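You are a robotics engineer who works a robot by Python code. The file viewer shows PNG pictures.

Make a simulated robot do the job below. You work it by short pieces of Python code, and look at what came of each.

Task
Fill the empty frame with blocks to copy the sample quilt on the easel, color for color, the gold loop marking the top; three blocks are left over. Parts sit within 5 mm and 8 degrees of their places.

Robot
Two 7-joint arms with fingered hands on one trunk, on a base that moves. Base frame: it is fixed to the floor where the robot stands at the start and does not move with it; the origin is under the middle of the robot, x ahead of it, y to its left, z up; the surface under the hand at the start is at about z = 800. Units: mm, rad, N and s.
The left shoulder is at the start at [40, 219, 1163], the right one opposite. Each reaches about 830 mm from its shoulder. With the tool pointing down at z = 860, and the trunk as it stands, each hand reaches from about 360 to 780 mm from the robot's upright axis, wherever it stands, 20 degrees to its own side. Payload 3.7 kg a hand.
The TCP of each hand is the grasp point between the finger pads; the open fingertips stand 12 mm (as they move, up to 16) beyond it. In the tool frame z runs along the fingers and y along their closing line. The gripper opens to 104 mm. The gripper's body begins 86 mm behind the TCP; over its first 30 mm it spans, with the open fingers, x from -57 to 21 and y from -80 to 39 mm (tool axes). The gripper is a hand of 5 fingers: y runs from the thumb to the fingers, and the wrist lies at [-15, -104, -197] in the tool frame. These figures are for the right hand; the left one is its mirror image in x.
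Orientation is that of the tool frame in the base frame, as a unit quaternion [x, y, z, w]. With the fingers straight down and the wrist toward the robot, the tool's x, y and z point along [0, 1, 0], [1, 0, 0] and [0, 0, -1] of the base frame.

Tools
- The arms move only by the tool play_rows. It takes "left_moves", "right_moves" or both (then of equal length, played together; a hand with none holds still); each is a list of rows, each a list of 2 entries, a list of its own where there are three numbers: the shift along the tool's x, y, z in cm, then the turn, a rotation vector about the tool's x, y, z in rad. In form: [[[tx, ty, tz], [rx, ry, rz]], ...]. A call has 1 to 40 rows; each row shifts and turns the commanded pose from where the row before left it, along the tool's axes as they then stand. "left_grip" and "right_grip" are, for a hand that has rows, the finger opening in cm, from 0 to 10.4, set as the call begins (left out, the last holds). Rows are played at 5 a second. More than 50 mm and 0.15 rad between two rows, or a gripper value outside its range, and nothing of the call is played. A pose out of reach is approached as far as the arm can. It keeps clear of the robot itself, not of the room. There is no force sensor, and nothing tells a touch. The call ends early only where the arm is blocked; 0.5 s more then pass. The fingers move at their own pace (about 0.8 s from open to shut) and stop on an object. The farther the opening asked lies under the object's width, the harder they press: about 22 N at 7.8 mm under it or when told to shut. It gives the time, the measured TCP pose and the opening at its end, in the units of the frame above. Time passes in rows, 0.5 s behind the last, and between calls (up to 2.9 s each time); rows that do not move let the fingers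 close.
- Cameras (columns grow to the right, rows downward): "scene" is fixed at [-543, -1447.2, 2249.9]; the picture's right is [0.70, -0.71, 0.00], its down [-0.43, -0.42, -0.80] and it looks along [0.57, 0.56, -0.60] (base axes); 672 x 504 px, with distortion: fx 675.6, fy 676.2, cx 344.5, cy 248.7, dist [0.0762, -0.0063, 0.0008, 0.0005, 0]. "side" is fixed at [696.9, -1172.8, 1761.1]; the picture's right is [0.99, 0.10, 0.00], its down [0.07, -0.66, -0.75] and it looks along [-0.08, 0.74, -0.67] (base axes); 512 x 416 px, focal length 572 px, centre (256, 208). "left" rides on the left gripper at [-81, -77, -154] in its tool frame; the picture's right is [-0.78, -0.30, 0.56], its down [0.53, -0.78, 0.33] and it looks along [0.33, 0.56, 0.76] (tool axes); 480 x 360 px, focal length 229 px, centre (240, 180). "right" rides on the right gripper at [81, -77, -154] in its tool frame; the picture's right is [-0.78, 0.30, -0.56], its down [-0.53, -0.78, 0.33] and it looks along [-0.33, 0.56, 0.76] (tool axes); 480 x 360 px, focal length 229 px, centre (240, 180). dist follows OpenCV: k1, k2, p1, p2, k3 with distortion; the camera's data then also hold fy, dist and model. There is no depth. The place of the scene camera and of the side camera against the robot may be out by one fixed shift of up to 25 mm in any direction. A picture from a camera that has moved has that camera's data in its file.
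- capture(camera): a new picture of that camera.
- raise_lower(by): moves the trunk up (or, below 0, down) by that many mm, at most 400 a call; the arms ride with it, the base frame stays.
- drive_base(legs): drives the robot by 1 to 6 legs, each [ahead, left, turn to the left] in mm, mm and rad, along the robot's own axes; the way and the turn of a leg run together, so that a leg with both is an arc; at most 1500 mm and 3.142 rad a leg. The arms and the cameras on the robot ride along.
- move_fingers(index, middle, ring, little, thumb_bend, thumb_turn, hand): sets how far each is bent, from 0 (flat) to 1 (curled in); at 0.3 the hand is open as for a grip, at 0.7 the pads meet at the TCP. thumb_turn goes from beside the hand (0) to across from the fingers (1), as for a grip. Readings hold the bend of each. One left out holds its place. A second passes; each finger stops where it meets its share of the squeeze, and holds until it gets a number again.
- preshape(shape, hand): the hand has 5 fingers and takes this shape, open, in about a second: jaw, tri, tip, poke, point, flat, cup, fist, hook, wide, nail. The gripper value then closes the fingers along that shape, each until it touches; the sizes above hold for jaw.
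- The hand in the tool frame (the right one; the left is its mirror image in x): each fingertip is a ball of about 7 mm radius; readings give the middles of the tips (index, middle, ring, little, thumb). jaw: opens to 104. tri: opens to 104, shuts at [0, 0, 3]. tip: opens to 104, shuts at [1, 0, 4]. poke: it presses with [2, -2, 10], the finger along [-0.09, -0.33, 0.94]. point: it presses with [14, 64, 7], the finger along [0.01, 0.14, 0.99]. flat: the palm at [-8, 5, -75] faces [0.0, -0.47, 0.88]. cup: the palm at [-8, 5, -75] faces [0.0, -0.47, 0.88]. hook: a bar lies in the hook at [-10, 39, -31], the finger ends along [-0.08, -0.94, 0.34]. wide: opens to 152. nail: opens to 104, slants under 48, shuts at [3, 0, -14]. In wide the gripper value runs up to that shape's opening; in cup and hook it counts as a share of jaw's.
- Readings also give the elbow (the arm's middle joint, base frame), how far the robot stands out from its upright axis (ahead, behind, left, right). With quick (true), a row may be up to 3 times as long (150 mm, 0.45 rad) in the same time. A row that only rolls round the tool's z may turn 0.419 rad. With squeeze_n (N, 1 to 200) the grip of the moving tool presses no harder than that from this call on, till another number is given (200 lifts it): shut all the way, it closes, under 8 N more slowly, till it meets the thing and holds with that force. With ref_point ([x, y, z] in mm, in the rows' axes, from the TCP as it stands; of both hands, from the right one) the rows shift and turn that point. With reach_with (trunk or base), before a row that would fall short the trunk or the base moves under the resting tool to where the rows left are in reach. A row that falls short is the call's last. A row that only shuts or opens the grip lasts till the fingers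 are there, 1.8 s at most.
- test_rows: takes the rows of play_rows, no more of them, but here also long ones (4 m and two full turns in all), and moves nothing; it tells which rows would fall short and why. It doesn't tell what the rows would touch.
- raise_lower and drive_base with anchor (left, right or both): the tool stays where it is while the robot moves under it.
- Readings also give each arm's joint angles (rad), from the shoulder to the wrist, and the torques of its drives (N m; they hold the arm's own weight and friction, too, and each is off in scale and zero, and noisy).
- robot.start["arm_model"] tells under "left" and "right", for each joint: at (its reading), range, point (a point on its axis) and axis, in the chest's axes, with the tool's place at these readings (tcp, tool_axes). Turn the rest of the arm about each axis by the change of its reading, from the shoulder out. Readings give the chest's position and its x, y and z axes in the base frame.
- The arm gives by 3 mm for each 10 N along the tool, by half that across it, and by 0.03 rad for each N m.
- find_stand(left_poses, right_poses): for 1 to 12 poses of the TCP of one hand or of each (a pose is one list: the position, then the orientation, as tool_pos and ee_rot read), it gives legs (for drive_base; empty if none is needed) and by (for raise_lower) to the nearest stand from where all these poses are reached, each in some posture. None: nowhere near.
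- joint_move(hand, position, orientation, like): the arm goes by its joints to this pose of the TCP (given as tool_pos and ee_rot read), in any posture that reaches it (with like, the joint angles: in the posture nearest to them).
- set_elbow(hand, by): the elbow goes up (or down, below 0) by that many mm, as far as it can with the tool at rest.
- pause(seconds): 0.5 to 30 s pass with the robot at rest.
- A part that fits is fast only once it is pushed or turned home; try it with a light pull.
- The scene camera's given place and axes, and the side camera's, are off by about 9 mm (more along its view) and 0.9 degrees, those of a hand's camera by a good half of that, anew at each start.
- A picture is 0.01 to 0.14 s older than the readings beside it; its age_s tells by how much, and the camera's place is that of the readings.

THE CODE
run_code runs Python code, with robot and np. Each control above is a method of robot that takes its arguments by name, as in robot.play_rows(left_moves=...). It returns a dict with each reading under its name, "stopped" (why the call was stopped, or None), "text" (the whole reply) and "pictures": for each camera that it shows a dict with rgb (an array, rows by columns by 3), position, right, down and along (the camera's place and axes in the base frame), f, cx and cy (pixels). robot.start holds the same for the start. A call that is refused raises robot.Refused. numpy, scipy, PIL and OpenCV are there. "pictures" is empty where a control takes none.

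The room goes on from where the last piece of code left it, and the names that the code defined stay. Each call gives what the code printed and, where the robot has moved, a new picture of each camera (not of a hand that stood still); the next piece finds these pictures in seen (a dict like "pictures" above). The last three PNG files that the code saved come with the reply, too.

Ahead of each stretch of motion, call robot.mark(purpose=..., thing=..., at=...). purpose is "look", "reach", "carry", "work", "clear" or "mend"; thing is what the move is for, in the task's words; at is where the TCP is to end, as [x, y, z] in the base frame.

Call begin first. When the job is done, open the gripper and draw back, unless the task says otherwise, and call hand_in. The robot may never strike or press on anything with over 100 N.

Request:
begin()

```text
The code runs in /workdir/runs/start0.
clock: 0.0
left_tool_pos: [565.4, 167.9, 1080.9]
left_ee_rot: [0.707, 0.707, -0.001, -0.001]
left_width: 103.8
left_shape: jaw
left_bend: [0.3, 0.3, 0.3, 0.3, 0.3, 0.97]
left_fingertips: [[-6.4, 57.9, 2.7], [10.5, 58.8, 4.1], [28.7, 60.0, -0.4], [43.4, 57.7, -18.6], [-0.1, -59.4, 1.5]]
left_joint angles: [1.749, 0.712, -1.44, 1.686, 1.199, -1.435, 0.976]
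left_joint torques: [12.96, -0.23, 9.4, -1.28, -0.91, 0.7, 0.19]
left_elbow: [291.2, 412.6, 1211.1]
right_tool_pos: [493.8, -327.0, 1099.8]
right_ee_rot: [0.708, 0.707, -0.001, -0.001]
right_width: 103.7
right_shape: jaw
right_bend: [0.3, 0.3, 0.3, 0.3, 0.3, 0.97]
right_fingertips: [[5.9, 58.0, 3.2], [-10.7, 58.2, 3.9], [-27.9, 59.0, -0.4], [-42.8, 56.6, -19.1], [0.0, -58.9, 1.7]]
right_joint angles: [1.25, 1.063, -0.677, 1.88, -1.969, 1.684, -2.548]
right_joint torques: [11.2, 2.44, 5.52, 0.6, -0.4, -0.63, 0.01]
right_elbow: [202.8, -490.2, 1125.9]
trunk travel left (down, up): [-400.0, 71.0]
robot x, y, heading: [3.0, 0.8, 0.0]
stands out: [642.0, 343.0, 480.0, 569.0]
chest position: [2.7, -0.9, 1161.4]
chest axes: [[1.0, 0.0, -0.0024], [0.0, 1.0, 0.0007], [0.0024, -0.0007, 1.0]]
at 0 s; pictures: scene, right, left, side
```

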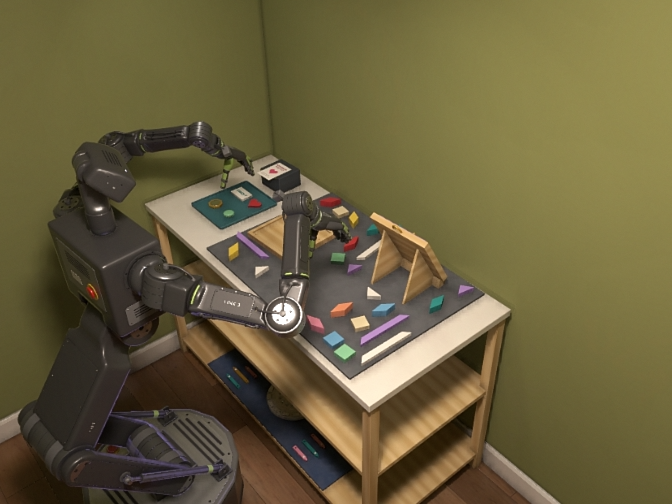

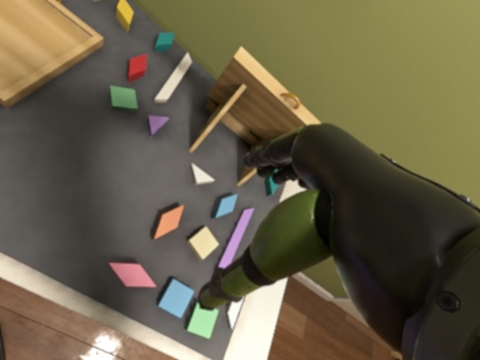

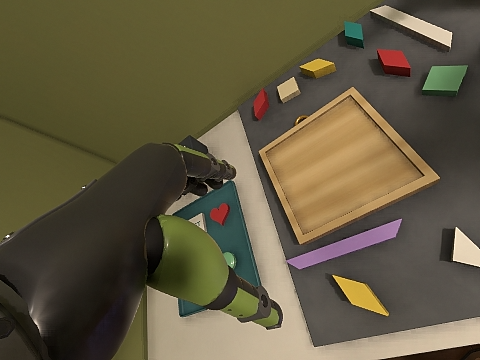

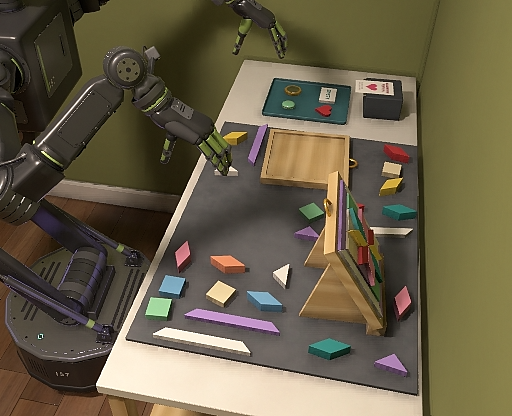

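```python
import numpy as np, cv2, os
from PIL import Image
print(os.getcwd())
S=robot.start
print(S.keys())
for k,v in S['pictures'].items():
    print(k,{a:(b if a!='rgb' else b.shape) for a,b in v.items()})
print(S['arm_model'])
def up(img,box,s,name):
    x0,y0,x1,y1=box
    im=Image.fromarray(img[y0:y1,x0:x1]).resize(((x1-x0)*s,(y1-y0)*s),Image.LANCZOS); im.save(name)
P0=S['pictures']
up(P0['side']['rgb'],(110,100,440,416),4,'side0.png')
up(P0['scene']['rgb'],(190,160,510,400),4,'scene0.png')
up(P0['left']['rgb'],(200,0,480,360),3,'left0.png')
```

```text
/workdir/runs/start0
dict_keys(['stopped', 'text', 'clock', 'left_tool_pos', 'left_ee_rot', 'left_width', 'left_shape', 'left_bend', 'left_fingertips', 'left_joint angles', 'left_joint torques', 'left_elbow', 'right_tool_pos', 'right_ee_rot', 'right_width', 'right_shape', 'right_bend', 'right_fingertips', 'right_joint angles', 'right_joint torques', 'right_elbow', 'trunk travel left (down, up)', 'robot x, y, heading', 'stands out', 'chest position', 'chest axes', 'pictures', 'arm_model'])
scene {'position': array([ -543. , -1447.2,  2249.9]), 'right': array([ 0.7012, -0.7129,  0.    ]), 'down': array([-0.4305, -0.4235, -0.7971]), 'along': array([ 0.5683,  0.5589, -0.6039]), 'f': 675.6, 'cx': 344.5, 'cy': 248.7, 'fy': 676.2, 'dist': array([ 0.0762, -0.0063,  0.0008,  0.0005,  0.    ]), 'model': 'radial', 'age_s': 0.024, 'rgb': (504, 672, 3)}
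right {'position': array([ 417. , -245.6, 1253.6]), 'right': array([ 0.298 , -0.7766,  0.555 ]), 'down': array([-0.7768, -0.5352, -0.3318]), 'along': array([ 0.5548, -0.3322, -0.7628]), 'f': 228.6, 'cx': 240.0, 'cy': 180.0, 'age_s': 0.03, 'rgb': (360, 480, 3)}
left {'position': array([ 488.1,   86.4, 1235.8]), 'right': array([-0.2972, -0.7766, -0.5554]), 'down': array([-0.7784,  0.534 , -0.3301]), 'along': array([ 0.5529,  0.3343, -0.7633]), 'f': 228.6, 'cx': 240.0, 'cy': 180.0, 'age_s': 0.047, 'rgb': (360, 480, 3)}
side {'position': array([  696.9, -1172.8,  1761.1]), 'right': array([0.9949, 0.1012, 0.    ]), 'down': array([ 0.0674, -0.6626, -0.746 ]), 'along': array([-0.0755,  0.7421, -0.666 ]), 'f': 571.5, 'cx': 256.0, 'cy': 208.0, 'age_s': 0.041, 'rgb': (416, 512, 3)}
{'left': {'at': [1.74952, 0.71262, -1.44042, 1.68529, 1.19956, -1.43396, 0.97599], 'range': [[-1.15192, 2.96706], [-0.40143, 2.56563], [-2.56563, 2.56563], [0.03491, 2.51327], [-2.86234, 2.86234], [-2.00713, 2.00713], [-3.00197, 3.00197]], 'point': [[37.3, 151.4, 0.6], [37.3, 219.9, 0.5], [108.1, 282.2, 13.4], [285.6, 412.4, 48.5], [351.1, 346.8, 73.1], [455.6, 183.6, 118.5], [488.9, 183.6, 74.7]], 'axis': [[0.0, -1.0, 0.0007], [-0.18, 0.0007, 0.9837], [-0.7442, -0.654, -0.1357], [0.2621, -0.099, -0.9599], [-0.5253, 0.8198, -0.228], [-0.6593, -0.5615, -0.5], [-0.6045, 0.0005, 0.7966]], 'slides': [False, False, False, False, False, False, False], 'tcp': [560.8, 168.5, -78.4], 'tool_axes': [[-0.0008, 1.0, -0.0012], [1.0, 0.0008, 0.0034], [0.0034, -0.0012, -1.0]]}, 'right': {'at': [1.25, 1.06325, -0.67719, 1.87972, -1.96821, 1.68424, -2.54818], 'range': [[-1.15192, 2.96706], [-0.40143, 2.56563], [-2.56563, 2.56563], [0.03491, 2.51327], [-2.86234, 2.86234], [-2.00713, 2.00713], [-3.00197, 3.00197]], 'point':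 [[37.3, -149.8, 0.8], [37.3, -218.3, 0.8], [81.2, -301.5, -13.6], [199.0, -489.5, -35.9], [267.5, -452.2, 19.7], [384.5, -341.4, 136.7], [417.7, -341.5, 92.9]], 'axis': [[0.0, -1.0, 0.0007], [-0.3132, -0.0006, -0.9497], [0.4616, -0.874, -0.1516], [-0.4507, -0.3783, 0.8086], [0.5876, 0.5562, 0.5877], [-0.4453, 0.8287, -0.3391], [0.6048, -0.0009, -0.7964]], 'slides': [False, False, False, False, False, False, False], 'tcp': [489.6, -326.7, -60.1], 'tool_axes': [[0.0001, 1.0, -0.0011], [1.0, -0.0001, 0.0037], [0.0037, -0.0011, -1.0]]}}
at 0 s; pictures: side0.png, scene0.png, left0.png
```

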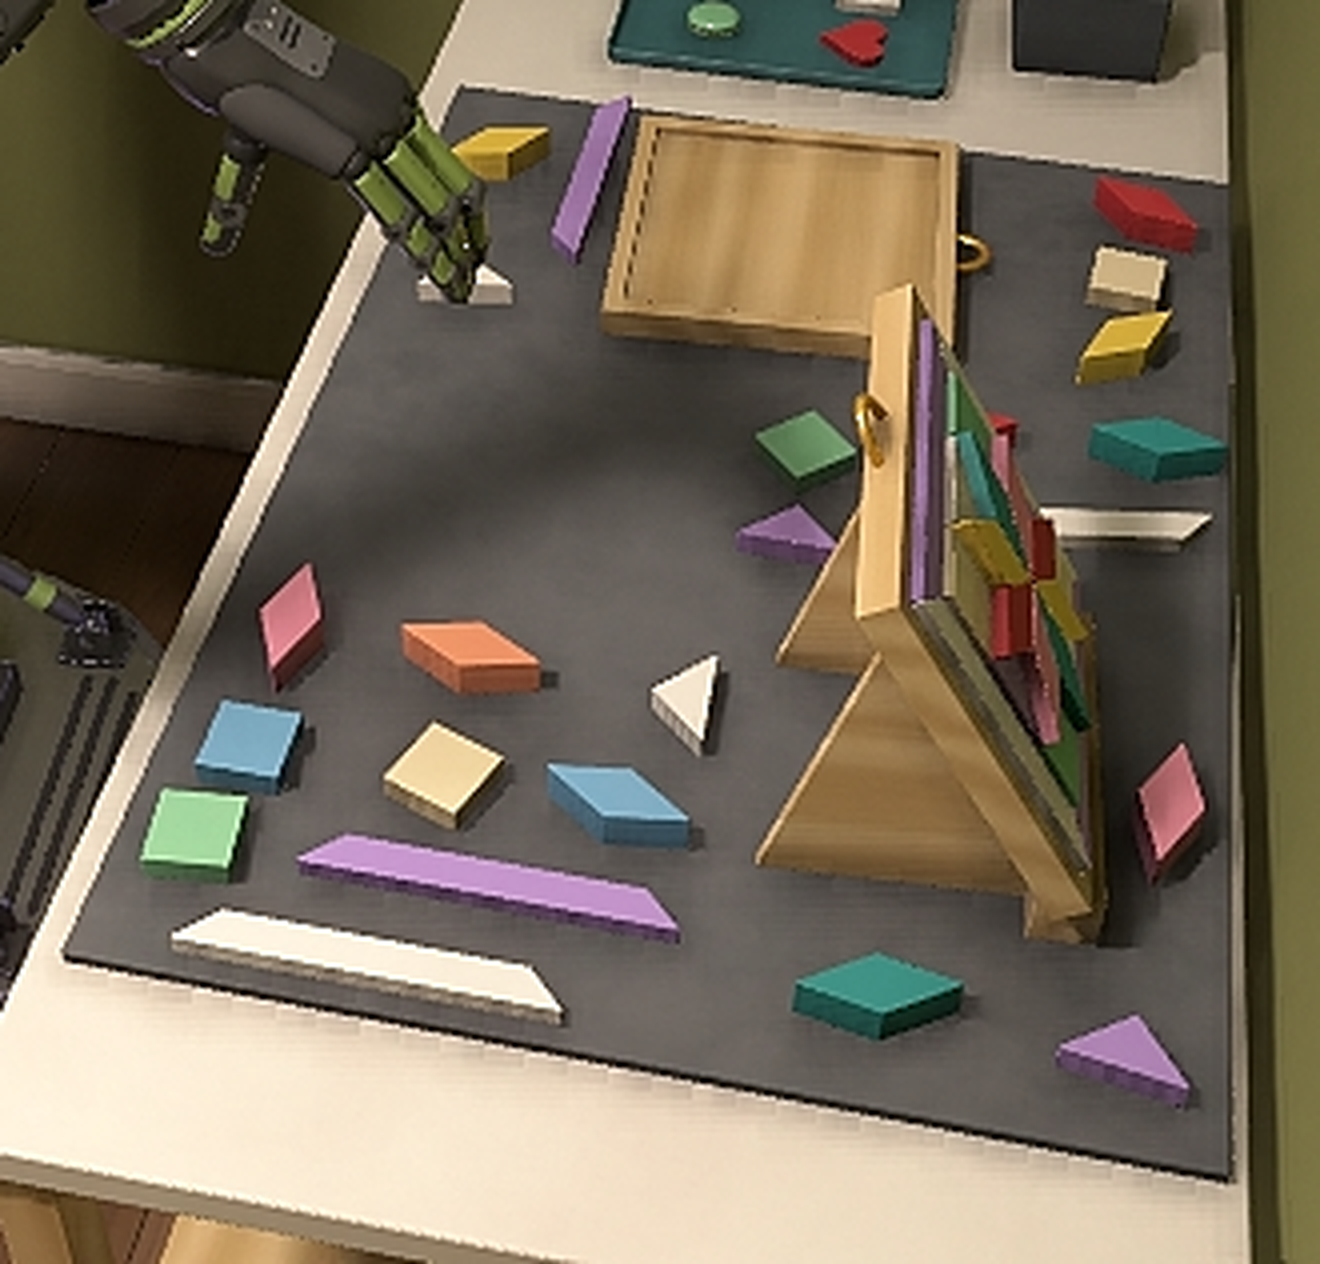

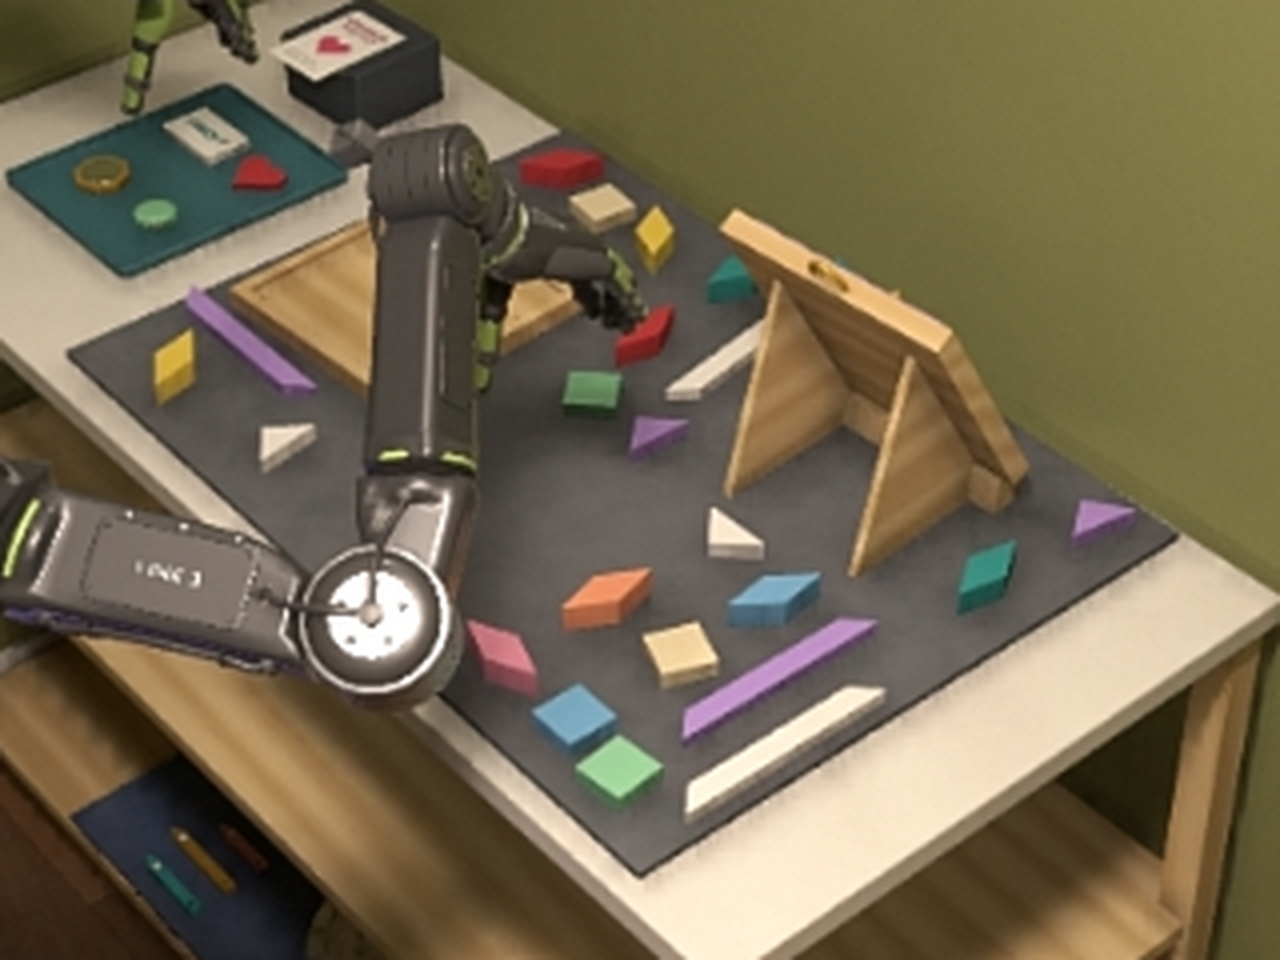

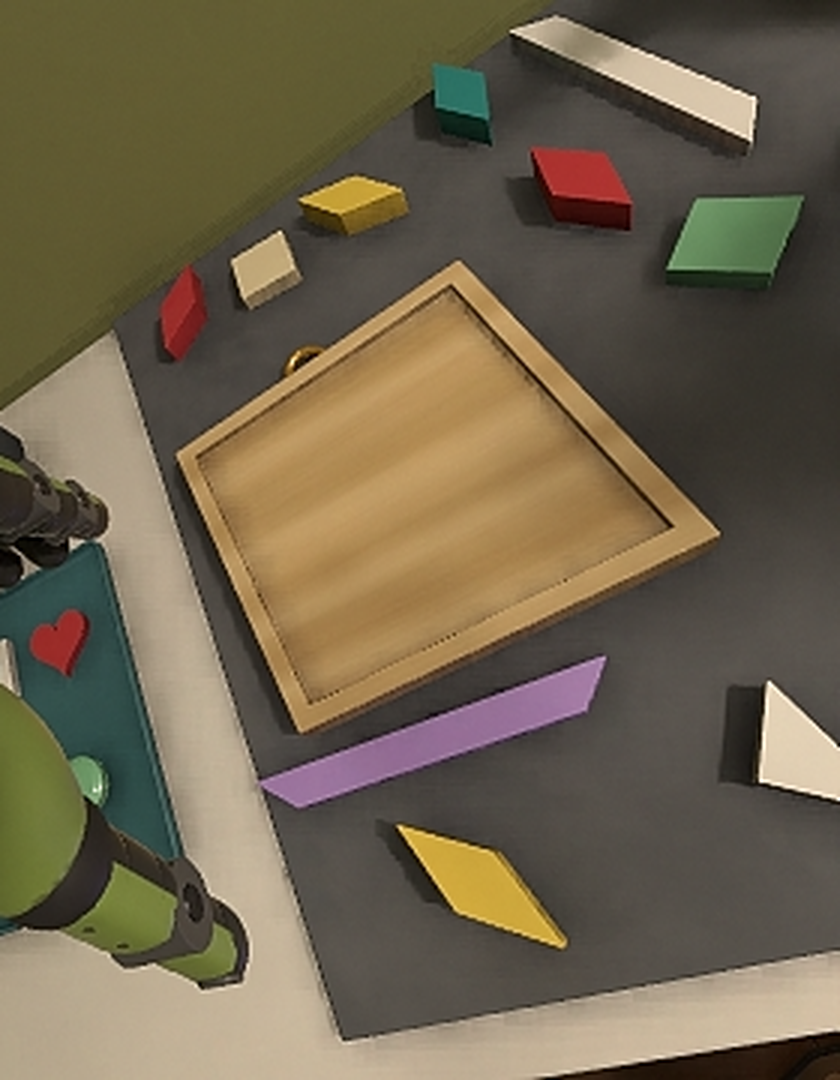

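```python
from scipy.spatial.transform import Rotation as Rot
def proj(c,P):
    P=np.asarray(P,float); d=P-c['position']
    x=d@c['right']; y=d@c['down']; z=d@c['along']
    x=x/z;y=y/z
    if 'dist' in c:
        k1,k2,p1,p2,k3=c['dist']; r2=x*x+y*y; g=1+k1*r2+k2*r2*r2+k3*r2**3
        x,y=x*g+2*p1*x*y+p2*(r2+2*x*x), y*g+p1*(r2+2*y*y)+2*p2*x*y
    return np.stack([c['cx']+c['f']*x,c['cy']+c.get('fy',c['f'])*y],-1)
def ray(c,u,v):
    x=(u-c['cx'])/c['f']; y=(v-c['cy'])/c.get('fy',c['f'])
    if 'dist' in c:
        x,y=cv2.undistortPoints(np.array([[[x,y]]],float),np.eye(3),c['dist'])[0,0]
    d=c['right']*x+c['down']*y+c['along']; return d/np.linalg.norm(d)
def onz(c,u,v,z):
    d=ray(c,u,v); return c['position']+d*(z-c['position'][2])/d[2]
def tri(obs):
    A=np.zeros((3,3));b=np.zeros(3)
    for c,u,v in obs:
        d=ray(c,u,v);M=np.eye(3)-np.outer(d,d);A+=M;b+=M@c['position']
    p=np.linalg.solve(A,b)
    return p,[np.round(proj(c,p)-[u,v],1) for c,u,v in obs]
def ortho(c,z,xr,yr,s,name=None,grid=50):
    # picture up = +x, picture left = +y
    xs=np.arange(xr[1],xr[0],-1/s); ys=np.arange(yr[1],yr[0],-1/s)
    X,Y=np.meshgrid(xs,ys,indexing='ij')
    Pw=np.stack([X,Y,np.full_like(X,z)],-1)
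    uv=proj(c,Pw).astype(np.float32)
    uv[((Pw-c['position'])@c['along'])<5]=-100
    im=cv2.remap(c['rgb'],uv[...,0],uv[...,1],cv2.INTER_CUBIC)
    if grid:
        ov=im.copy()
        for x in range(int(np.ceil(xr[0]/grid))*grid,int(xr[1])+1,grid):
            r=int(round((xr[1]-x)*s)); cv2.line(ov,(0,r),(im.shape[1],r),(255,255,255),1); cv2.putText(im,str(x),(2,r-2),0,0.4,(255,255,0),1);cv2.putText(ov,str(x),(2,r-2),0,0.4,(255,255,0),1)
        for y in range(int(np.ceil(yr[0]/grid))*grid,int(yr[1])+1,grid):
            q=int(round((yr[1]-y)*s)); cv2.line(ov,(q,0),(q,im.shape[0]),(255,255,255),1); cv2.putText(im,str(y),(q+2,12),0,0.4,(255,255,0),1);cv2.putText(ov,str(y),(q+2,12),0,0.4,(255,255,0),1)
        im=cv2.addWeighted(im,0.75,ov,0.25,0)
    if name: Image.fromarray(im).save(name)
    return im
ortho(P0['side'],812,(350,980),(-650,250),1.5,'o_side.png')
ortho(P0['left'],812,(350,980),(-650,250),1.5,'o_left.png')
ortho(P0['right'],812,(350,980),(-650,250),1.5,'o_right.png')
```

```text
at 0 s; pictures: o_side.png, o_left.png, o_right.png
```

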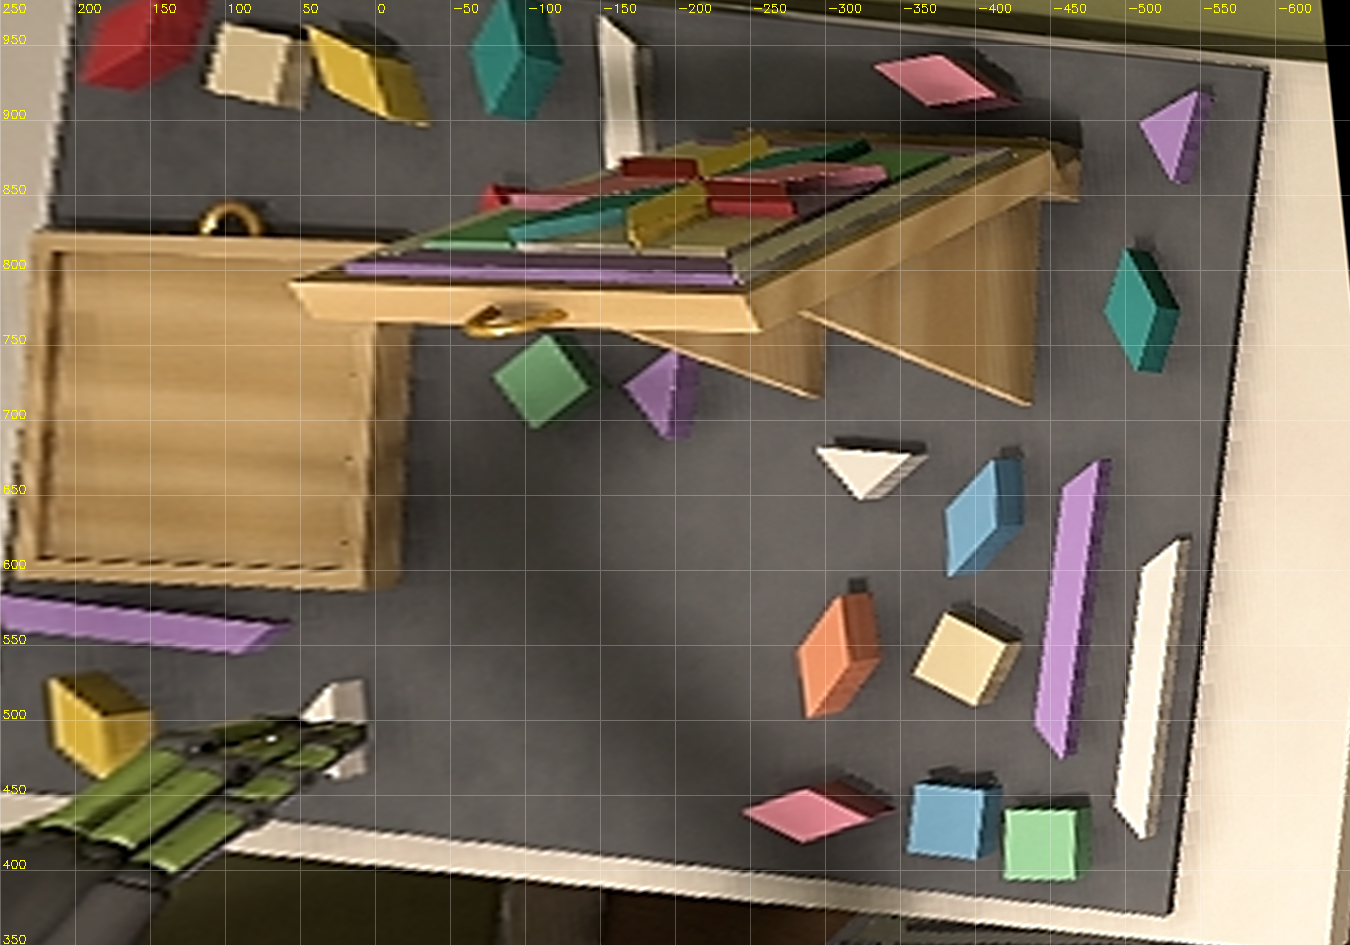

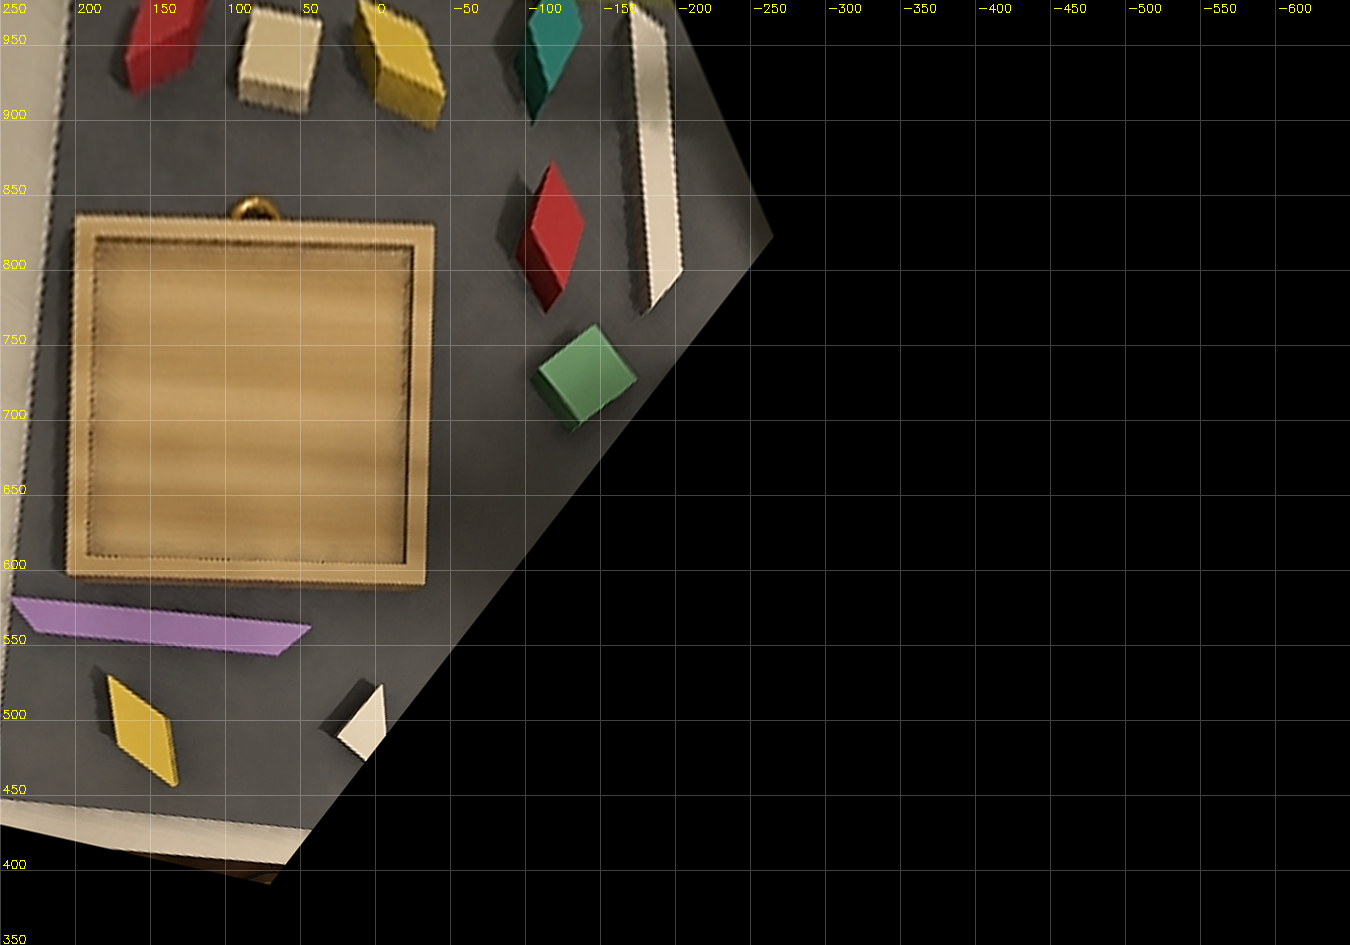

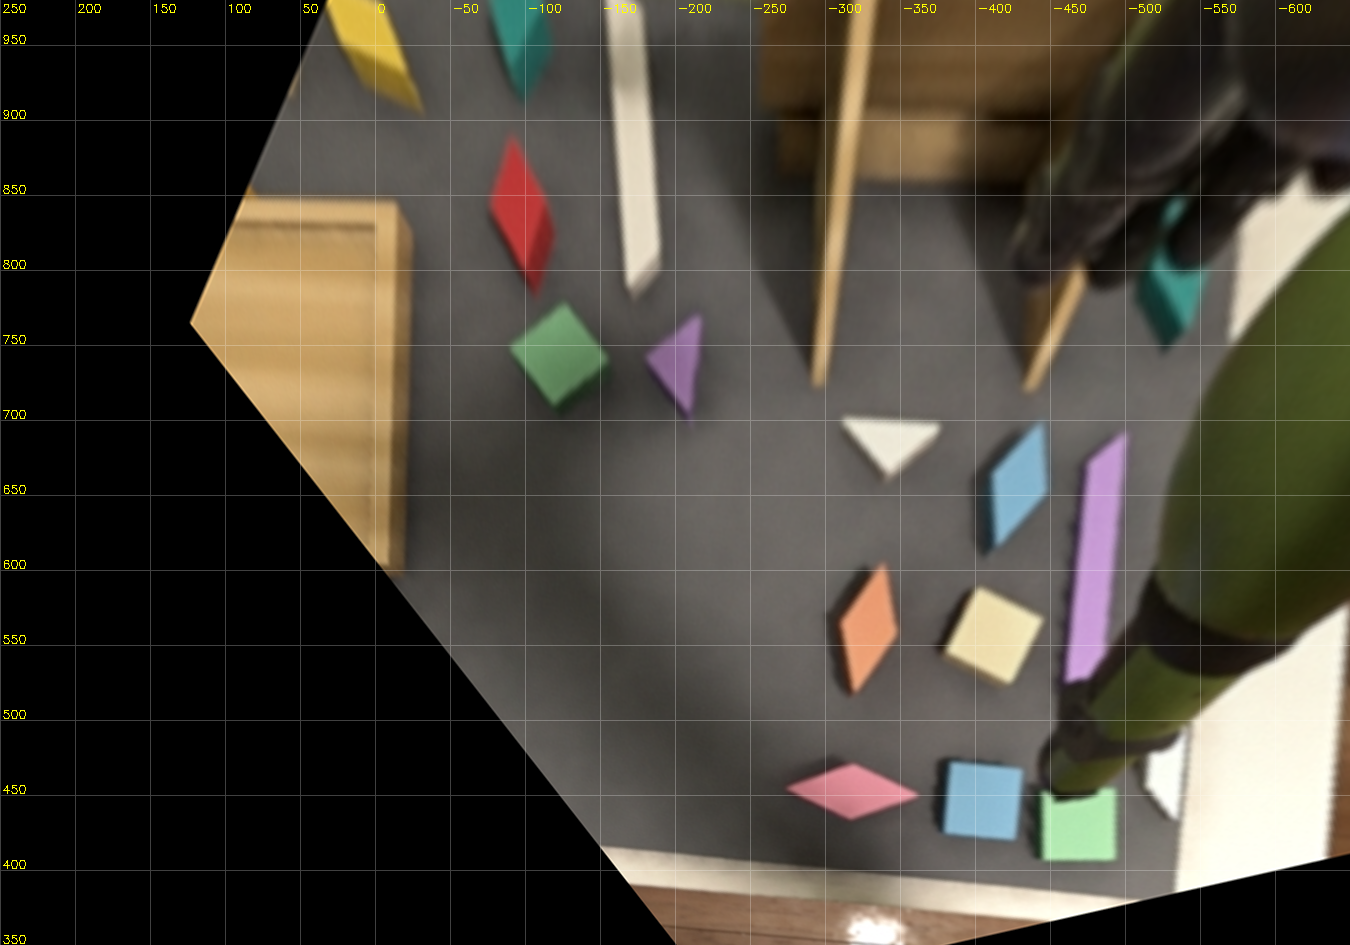

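```python
import time
print(os.cpu_count())
import scipy; print(scipy.__version__, cv2.__version__)
t=time.time()
r=robot.capture(camera='side'); print(r.keys(), r['text'], time.time()-t)
ims=[r['pictures']['side']['rgb'].astype(float)]
for i in range(5):
    ims.append(robot.capture(camera='side')['pictures']['side']['rgb'].astype(float))
print([np.abs(a-ims[0]).mean() for a in ims])
up(P0['side']['rgb'],(315,165,400,345),7,'a.png')
up(P0['scene']['rgb'],(0,280,400,504),3,'b.png')
up(P0['side']['rgb'],(0,180,200,416),5,'c.png')
```

```text
2
1.16.1 4.12.0
dict_keys(['stopped', 'text', 'taken', 'pictures']) taken 1.055591106414795
[np.float64(0.0), np.float64(0.8005245893429487), np.float64(0.80023193359375), np.float64(0.8013603014823718), np.float64(0.8006623096955128), np.float64(0.7988156049679487)]
at 0 s; pictures: a.png, b.png, c.png
```

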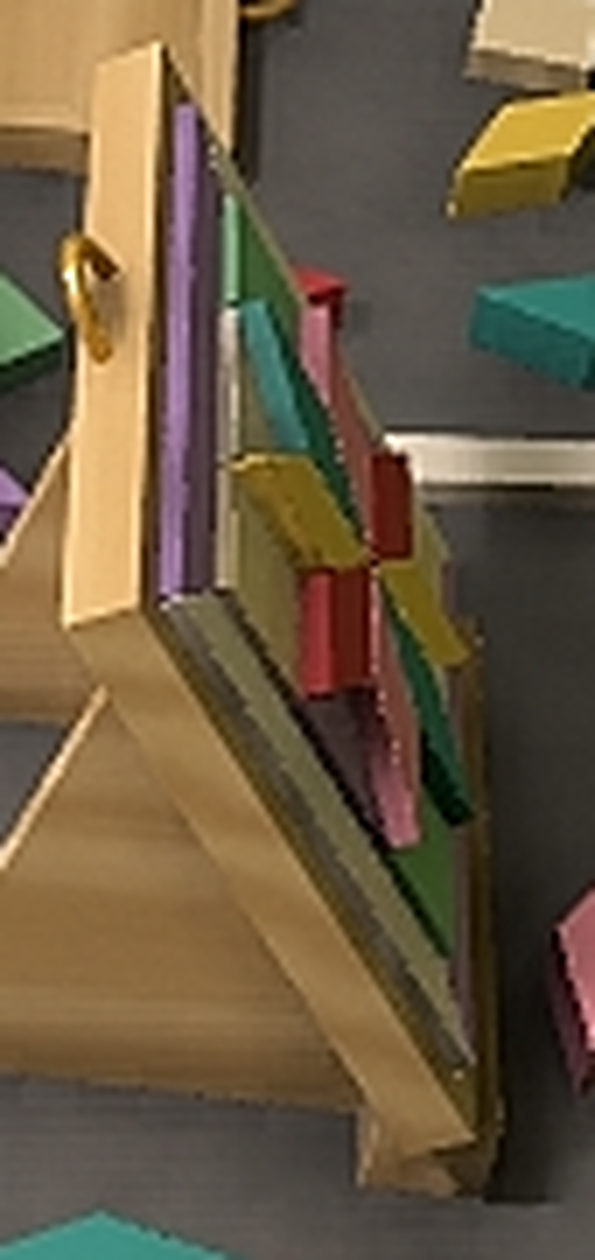

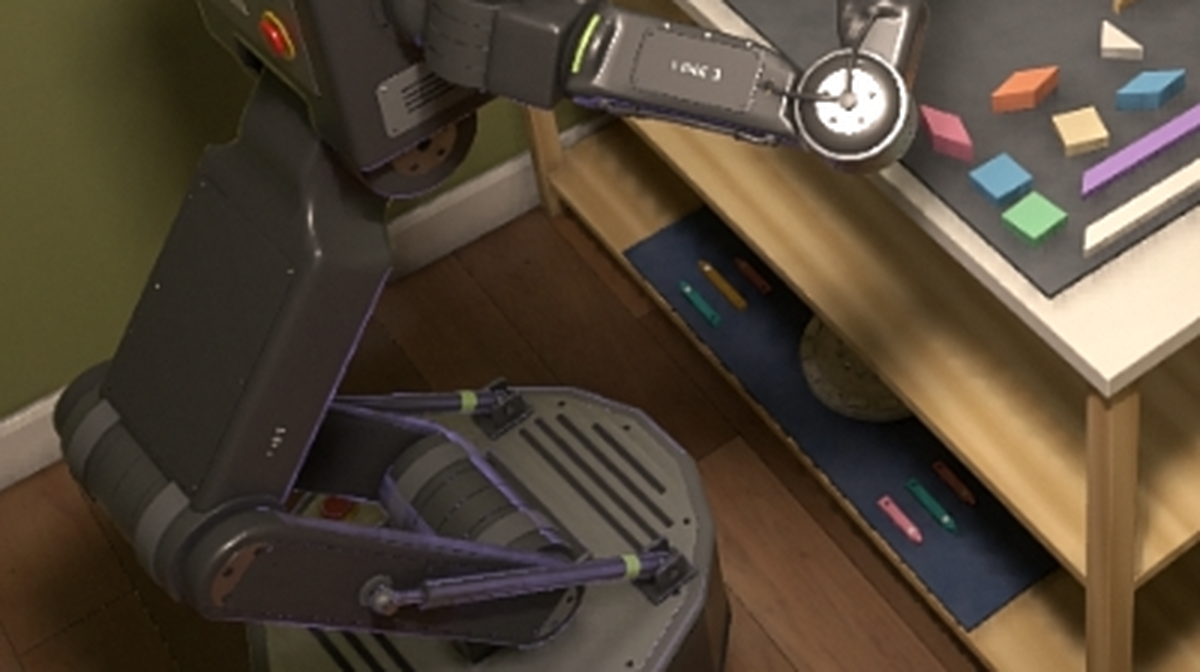

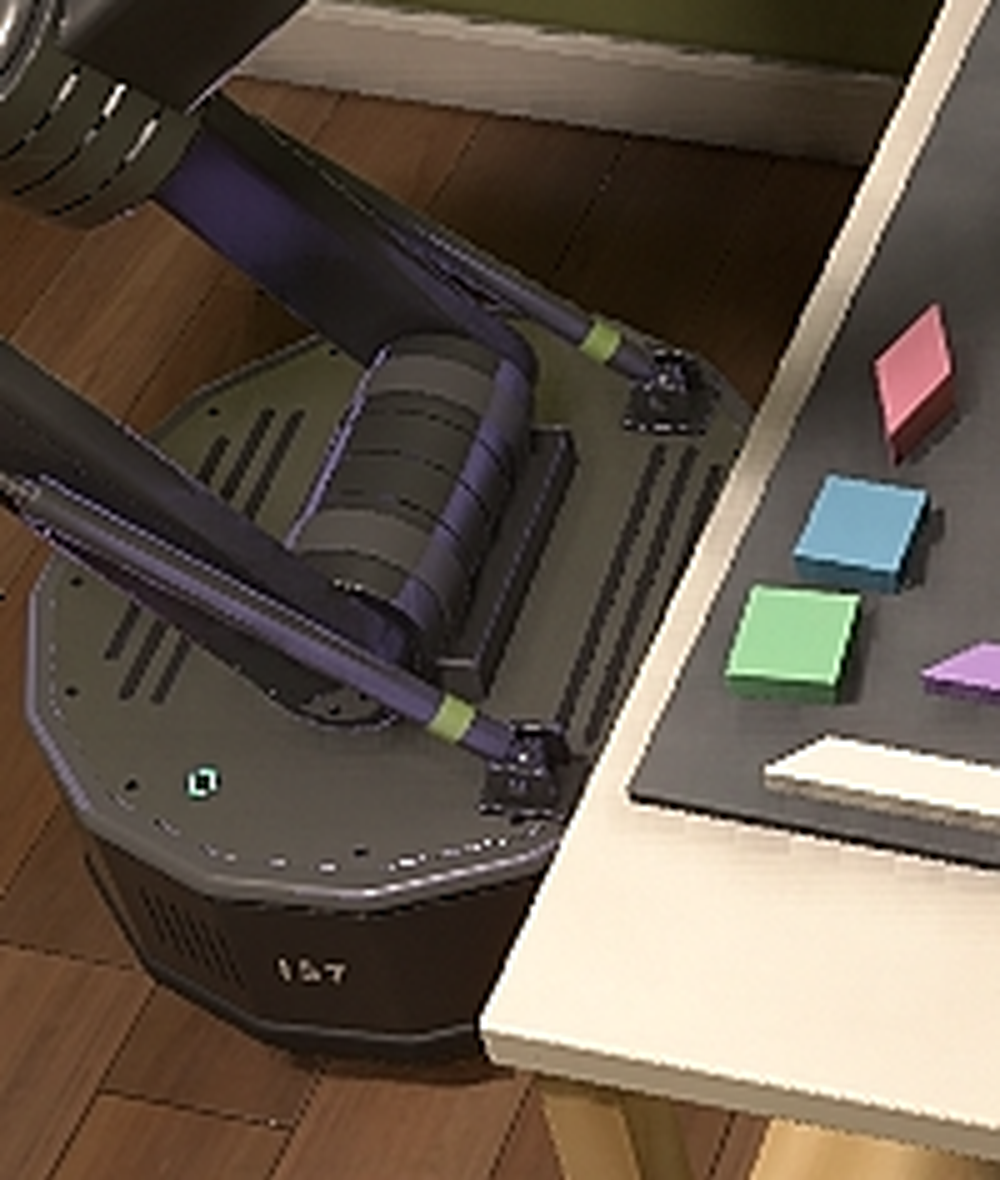

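```python
lib=r'''
import numpy as np, cv2, copy, pickle, time
from PIL import Image
from scipy.spatial.transform import Rotation as Rot
from scipy.optimize import least_squares
from scipy import ndimage as ndi
np.set_printoptions(suppress=True,precision=2,linewidth=160)
def Rz(t): c,s=np.cos(t),np.sin(t); return np.array([[c,-s,0],[s,c,0],[0,0,1.]])
def rv(v): return cv2.Rodrigues(np.asarray(v,float))[0]
def camR(c):
    M=np.stack([c['right'],c['down'],c['along']],1); U,_,Vt=np.linalg.svd(M); return U@Vt
def poly(t,G):
    if t=='d':
        a=G['ad']; l=a*np.cos(np.pi/8); s=a*np.sin(np.pi/8); return np.array([[l,0],[0,s],[-l,0],[0,-s]])
    if t=='s':
        a=G['as']/2; return np.array([[a,a],[-a,a],[-a,-a],[a,-a]])
    if t=='t':   # hypotenuse along x, apex to +y, origin centroid
        h=G['at']/np.sqrt(2); return np.array([[h,-h/3],[0,2*h/3],[-h,-h/3]])
    if t=='b':   # long side at -y, origin mid width
        L=G['L']/2; W=G['W']; return np.array([[L,-W/2],[L-W,W/2],[-L+W,W/2],[-L,-W/2]])
    if t=='F':
        a=G['Fo']/2; return np.array([[a,a],[-a,a],[-a,-a],[a,-a]])
    if t=='I':
        a=G['Fi']/2; return np.array([[a,a],[-a,a],[-a,-a],[a,-a]])
    if t=='M':
        a=G['Mx']/2;b=G['My']/2; return np.array([[a,b],[-a,b],[-a,-b],[a,-b]])
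def fitpose(t,G,pts):
    Q=poly(t,G); pts=np.array(pts)[:,:2]; c=pts.mean(0); o=np.argsort(np.arctan2(*(pts-c).T[::-1])); pts=pts[o]; best=None
    for k in range(len(Q)):
        Pp=np.roll(pts,k,0); q=Q-Q.mean(0); p=Pp-c
        th=np.arctan2((q[:,0]*p[:,1]-q[:,1]*p[:,0]).sum(),(q*p).sum()); R=Rz(th)[:2,:2]
        e=((q@R.T-p)**2).sum()
        if best is None or e<best[0]-1e-6: best=(e,np.r_[c-R@Q.mean(0),th])
    return best[1],np.sqrt(best[0]/len(Q))
'''
open('lib0.py','w').write(lib); exec(lib)
def sp(p): return (110+p[0]/4,100+p[1]/4)
def scp(p): return (190+p[0]/4,160+p[1]/4)
def lp(p): return (200+p[0]/3,p[1]/3)
def rp(p):
    w=np.array([980-p[1]/1.5,250-p[0]/1.5,812]); return tuple(proj(P0['right'],w)+0.5)
clicks={
'Sg1':{'side':[(160,789),(249,793),(231,867),(140,861)],'scene':[(576,768),(618,737),(663,762),(620,792)]},
'Sb':{'side':[(224,701),(302,711),(278,775),(195,763)],'scene':[(534,712),(579,684),(617,714),(572,742)],'right':[(950,762),(1023,768),(1016,840),(944,832)]},
'Sc1':{'side':[(437,722),(504,760),(456,812),(384,773)],'right':[(978,587),(1043,619),(1011,683),(946,651)],'scene':[(643,632),(698,622),(719,660),(663,671)]},
'Dp1':{'side':[(307,563),(324,620),(273,668),(258,613)],'right':[(786,789),(853,764),(920,795),(851,820)]},
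'Do':{'side':[(402,623),(484,620),(541,662),(458,667)],'right':[(884,562),(897,633),(853,695),(840,625)]},
'Db':{'side':[(547,764),(628,767),(689,818),(604,816)],'right':[(1044,422),(1047,492),(995,548),(991,476)]},
'Tw1':{'side':[(718,655),(652,691),(700,736)],'right':[(840,417),(943,425),(888,477)]},
'Bp1':{'side':[(298,859),(345,836),(648,887),(680,930)]},
'Bw1':{'side':[(171,935),(222,908),(533,966),(563,1012)],'scene':[(687,808),(686,783),(848,686),(885,689)]},
'Dt1':{'side':[(793,990),(878,953),(964,987),(880,1017)]},
'Tp1':{'side':[(1056,1052),(1137,1015),(1190,1087)],'scene':[(1076,500),(1137,508),(1073,533)]},
'Dp2':{'side':[(1184,743),(1206,802),(1157,855),(1137,797)]},
'Sg2':{'side':[(756,440),(815,410),(857,450),(797,478)],'left':[(694,197),(804,195),(772,272),(667,269)],'right':[(510,348),(564,302),(608,358),(553,405)]},
'Tp2':{'side':[(737,535),(800,504),(838,545)],'right':[(645,358),(702,313),(690,413)]},
'Dt2':{'side':[(1092,426),(1158,416),(1226,447),(1158,452)],'left':[(433,65),(484,70),(490,117),(434,107)]},
'Dy2':{'side':[(1078,362),(1113,319),(1171,311),(1136,352)],'left':[(299,201),(355,176),(402,187),(343,211)]},
'Sc2':{'side':[(1100,247),(1168,253),(1158,289),(1088,284)],'left':[(231,260),(283,229),(296,264),(241,294)]},
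'Dr2':{'side':[(1098,176),(1163,187),(1197,226),(1130,215)]},
'Dy1':{'side':[(450,150),(495,127),(550,127),(505,152)],'left':[(397,825),(497,851),(565,948),(457,912)]},
'Bp2':{'side':[(632,97),(603,103),(553,235),(575,252)],'left':[(260,783),(606,657),(586,711),(299,808)]},
'Tw2':{'scene':[(259,425),(316,424),(262,460)]},
'Bw2':{'left':[(510,32),(556,15),(757,97),(752,143)]},
'Dr1':{'left':[(531,148),(608,151),(631,205),(550,198)]},
'F':{'side':[(643,116),(959,141),(950,338),(603,309)],'left':[(177,455),(459,260),(720,534),(302,733)]},
'M':{'side':[(460,87),(1228,185),(1229,1175),(64,956)],'scene':[(69,354),(562,130),(1178,535),(640,873)]},
}
cv={'side':sp,'scene':scp,'left':lp,'right':rp}
G={'zt':800.,'ad':46.,'as':46.,'at':46.,'L':204.,'W':23.,'Fo':235.,'Fi':210.,'Mx':565.,'My':790.,'hd':20.,'hs':14.,'ht':14.,'hb':8.,'hF':18.,'hM':0.,'hf':12.}
poses={}; obs=[]
for n,dd in clicks.items():
    t=n[0].lower() if n[0] in 'SDTB' else n[0]
    for k,(cn,pp) in enumerate(dd.items()):
        uv=np.array([cv[cn](p) for p in pp]); W=np.array([onz(P0[cn],*q,G['zt']+G['h'+t]) for q in uv])
        ps,e=fitpose(t,G,W)
        if k==0: poses[n]=ps
        print(n,cn,ps[:2],round(np.degrees(ps[2]),1),round(e,1))
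        V=poly(t,G)@Rz(poses[n][2])[:2,:2].T; Wc=W[:,:2]-ps[:2]
        for q,w in zip(uv,Wc): obs.append((n,t,cn,int(np.argmin(((V-w)**2).sum(1))),q))
```

```text
Sg1 side [ 419.15 -445.51] -178.5 1.3
Sg1 scene [ 455.09 -466.93] -176.9 3.6
Sb side [ 434.7  -382.41] 174.8 0.9
Sb scene [ 470.1 -406.3] 176.5 1.9
Sb right [ 445.82 -405.98] 174.6 1.4
Sc1 side [ 542.9  -391.93] 150.7 1.4
Sc1 right [ 555.65 -413.64] 153.6 1.3
Sc1 scene [ 577.7  -412.75] 151.8 1.4
Dp1 side [ 440.5  -296.37] 87.8 1.6
Dp1 right [ 451.02 -318.1 ] -92.5 1.2
Do side [ 545.18 -307.  ] 165.2 1.1
Do right [ 557.87 -328.76] 167.6 2.1
Db side [ 635.97 -404.32] 160.5 1.3
Db right [ 652.28 -427.74] 159.5 2.0
Tw1 side [ 669.65 -326.99] 85.8 2.4
Tw1 right [ 685.31 -344.62] 85.8 2.7
Bp1 side [ 575.92 -457.63] -6.5 1.9
Bw1 side [ 522.3  -510.72] -6.9 1.8
Bw1 scene [ 559.96 -529.56] -6.6 3.7
Dt1 side [ 773.72 -512.33] -173.8 1.8
Tp1 side [ 892.5 -532.6] -12.9 1.3
Tp1 scene [ 928.39 -545.39] -14.1 2.1
Dp2 side [ 925.5 -380. ] 77.4 3.6
Sg2 side [ 727.42 -114.85] -140.5 1.9
Sg2 left [ 729.48 -140.56] -141.9 1.0
Sg2 right [ 742.72 -124.36] -141.0 1.3
Tp2 side [ 720.93 -190.08] -4.7 3.0
Tp2 right [ 737.34 -204.26] -6.6 1.1
Dt2 side [943.17 -91.19] 172.5 1.9
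Dt2 left [ 952.53 -116.63] 176.2 1.6
Dy2 side [929.74   4.6 ] -140.4 4.5
Dy2 left [938.46 -16.77] -135.7 1.5
Sc2 side [939.11  85.44] 172.3 3.8
Sc2 left [945.4   61.86] 167.3 2.4
Dr2 side [956.   156.33] 141.1 3.3
Dy1 side [497.85 185.72] -153.2 3.4
Dy1 left [491.9  153.96] -149.7 0.8
Bp2 side [565.7  172.31] 83.4 4.9
Bp2 left [561.22 144.49] 84.4 2.0
Tw2 scene [526.25   6.14] 4.5 1.8
Bw2 left [ 880.24 -189.97] -175.7 2.2
Dr1 left [ 821.47 -117.05] -175.2 1.5
F side [708.17 110.43] 177.9 5.1
F left [708.36  82.78] 178.6 0.9
M side [ 695.2 -154.2] 173.7 8.0
M scene [ 723.99 -176.18] 174.4 4.3
at 0 s; pictures: none, as the robot has not moved
```

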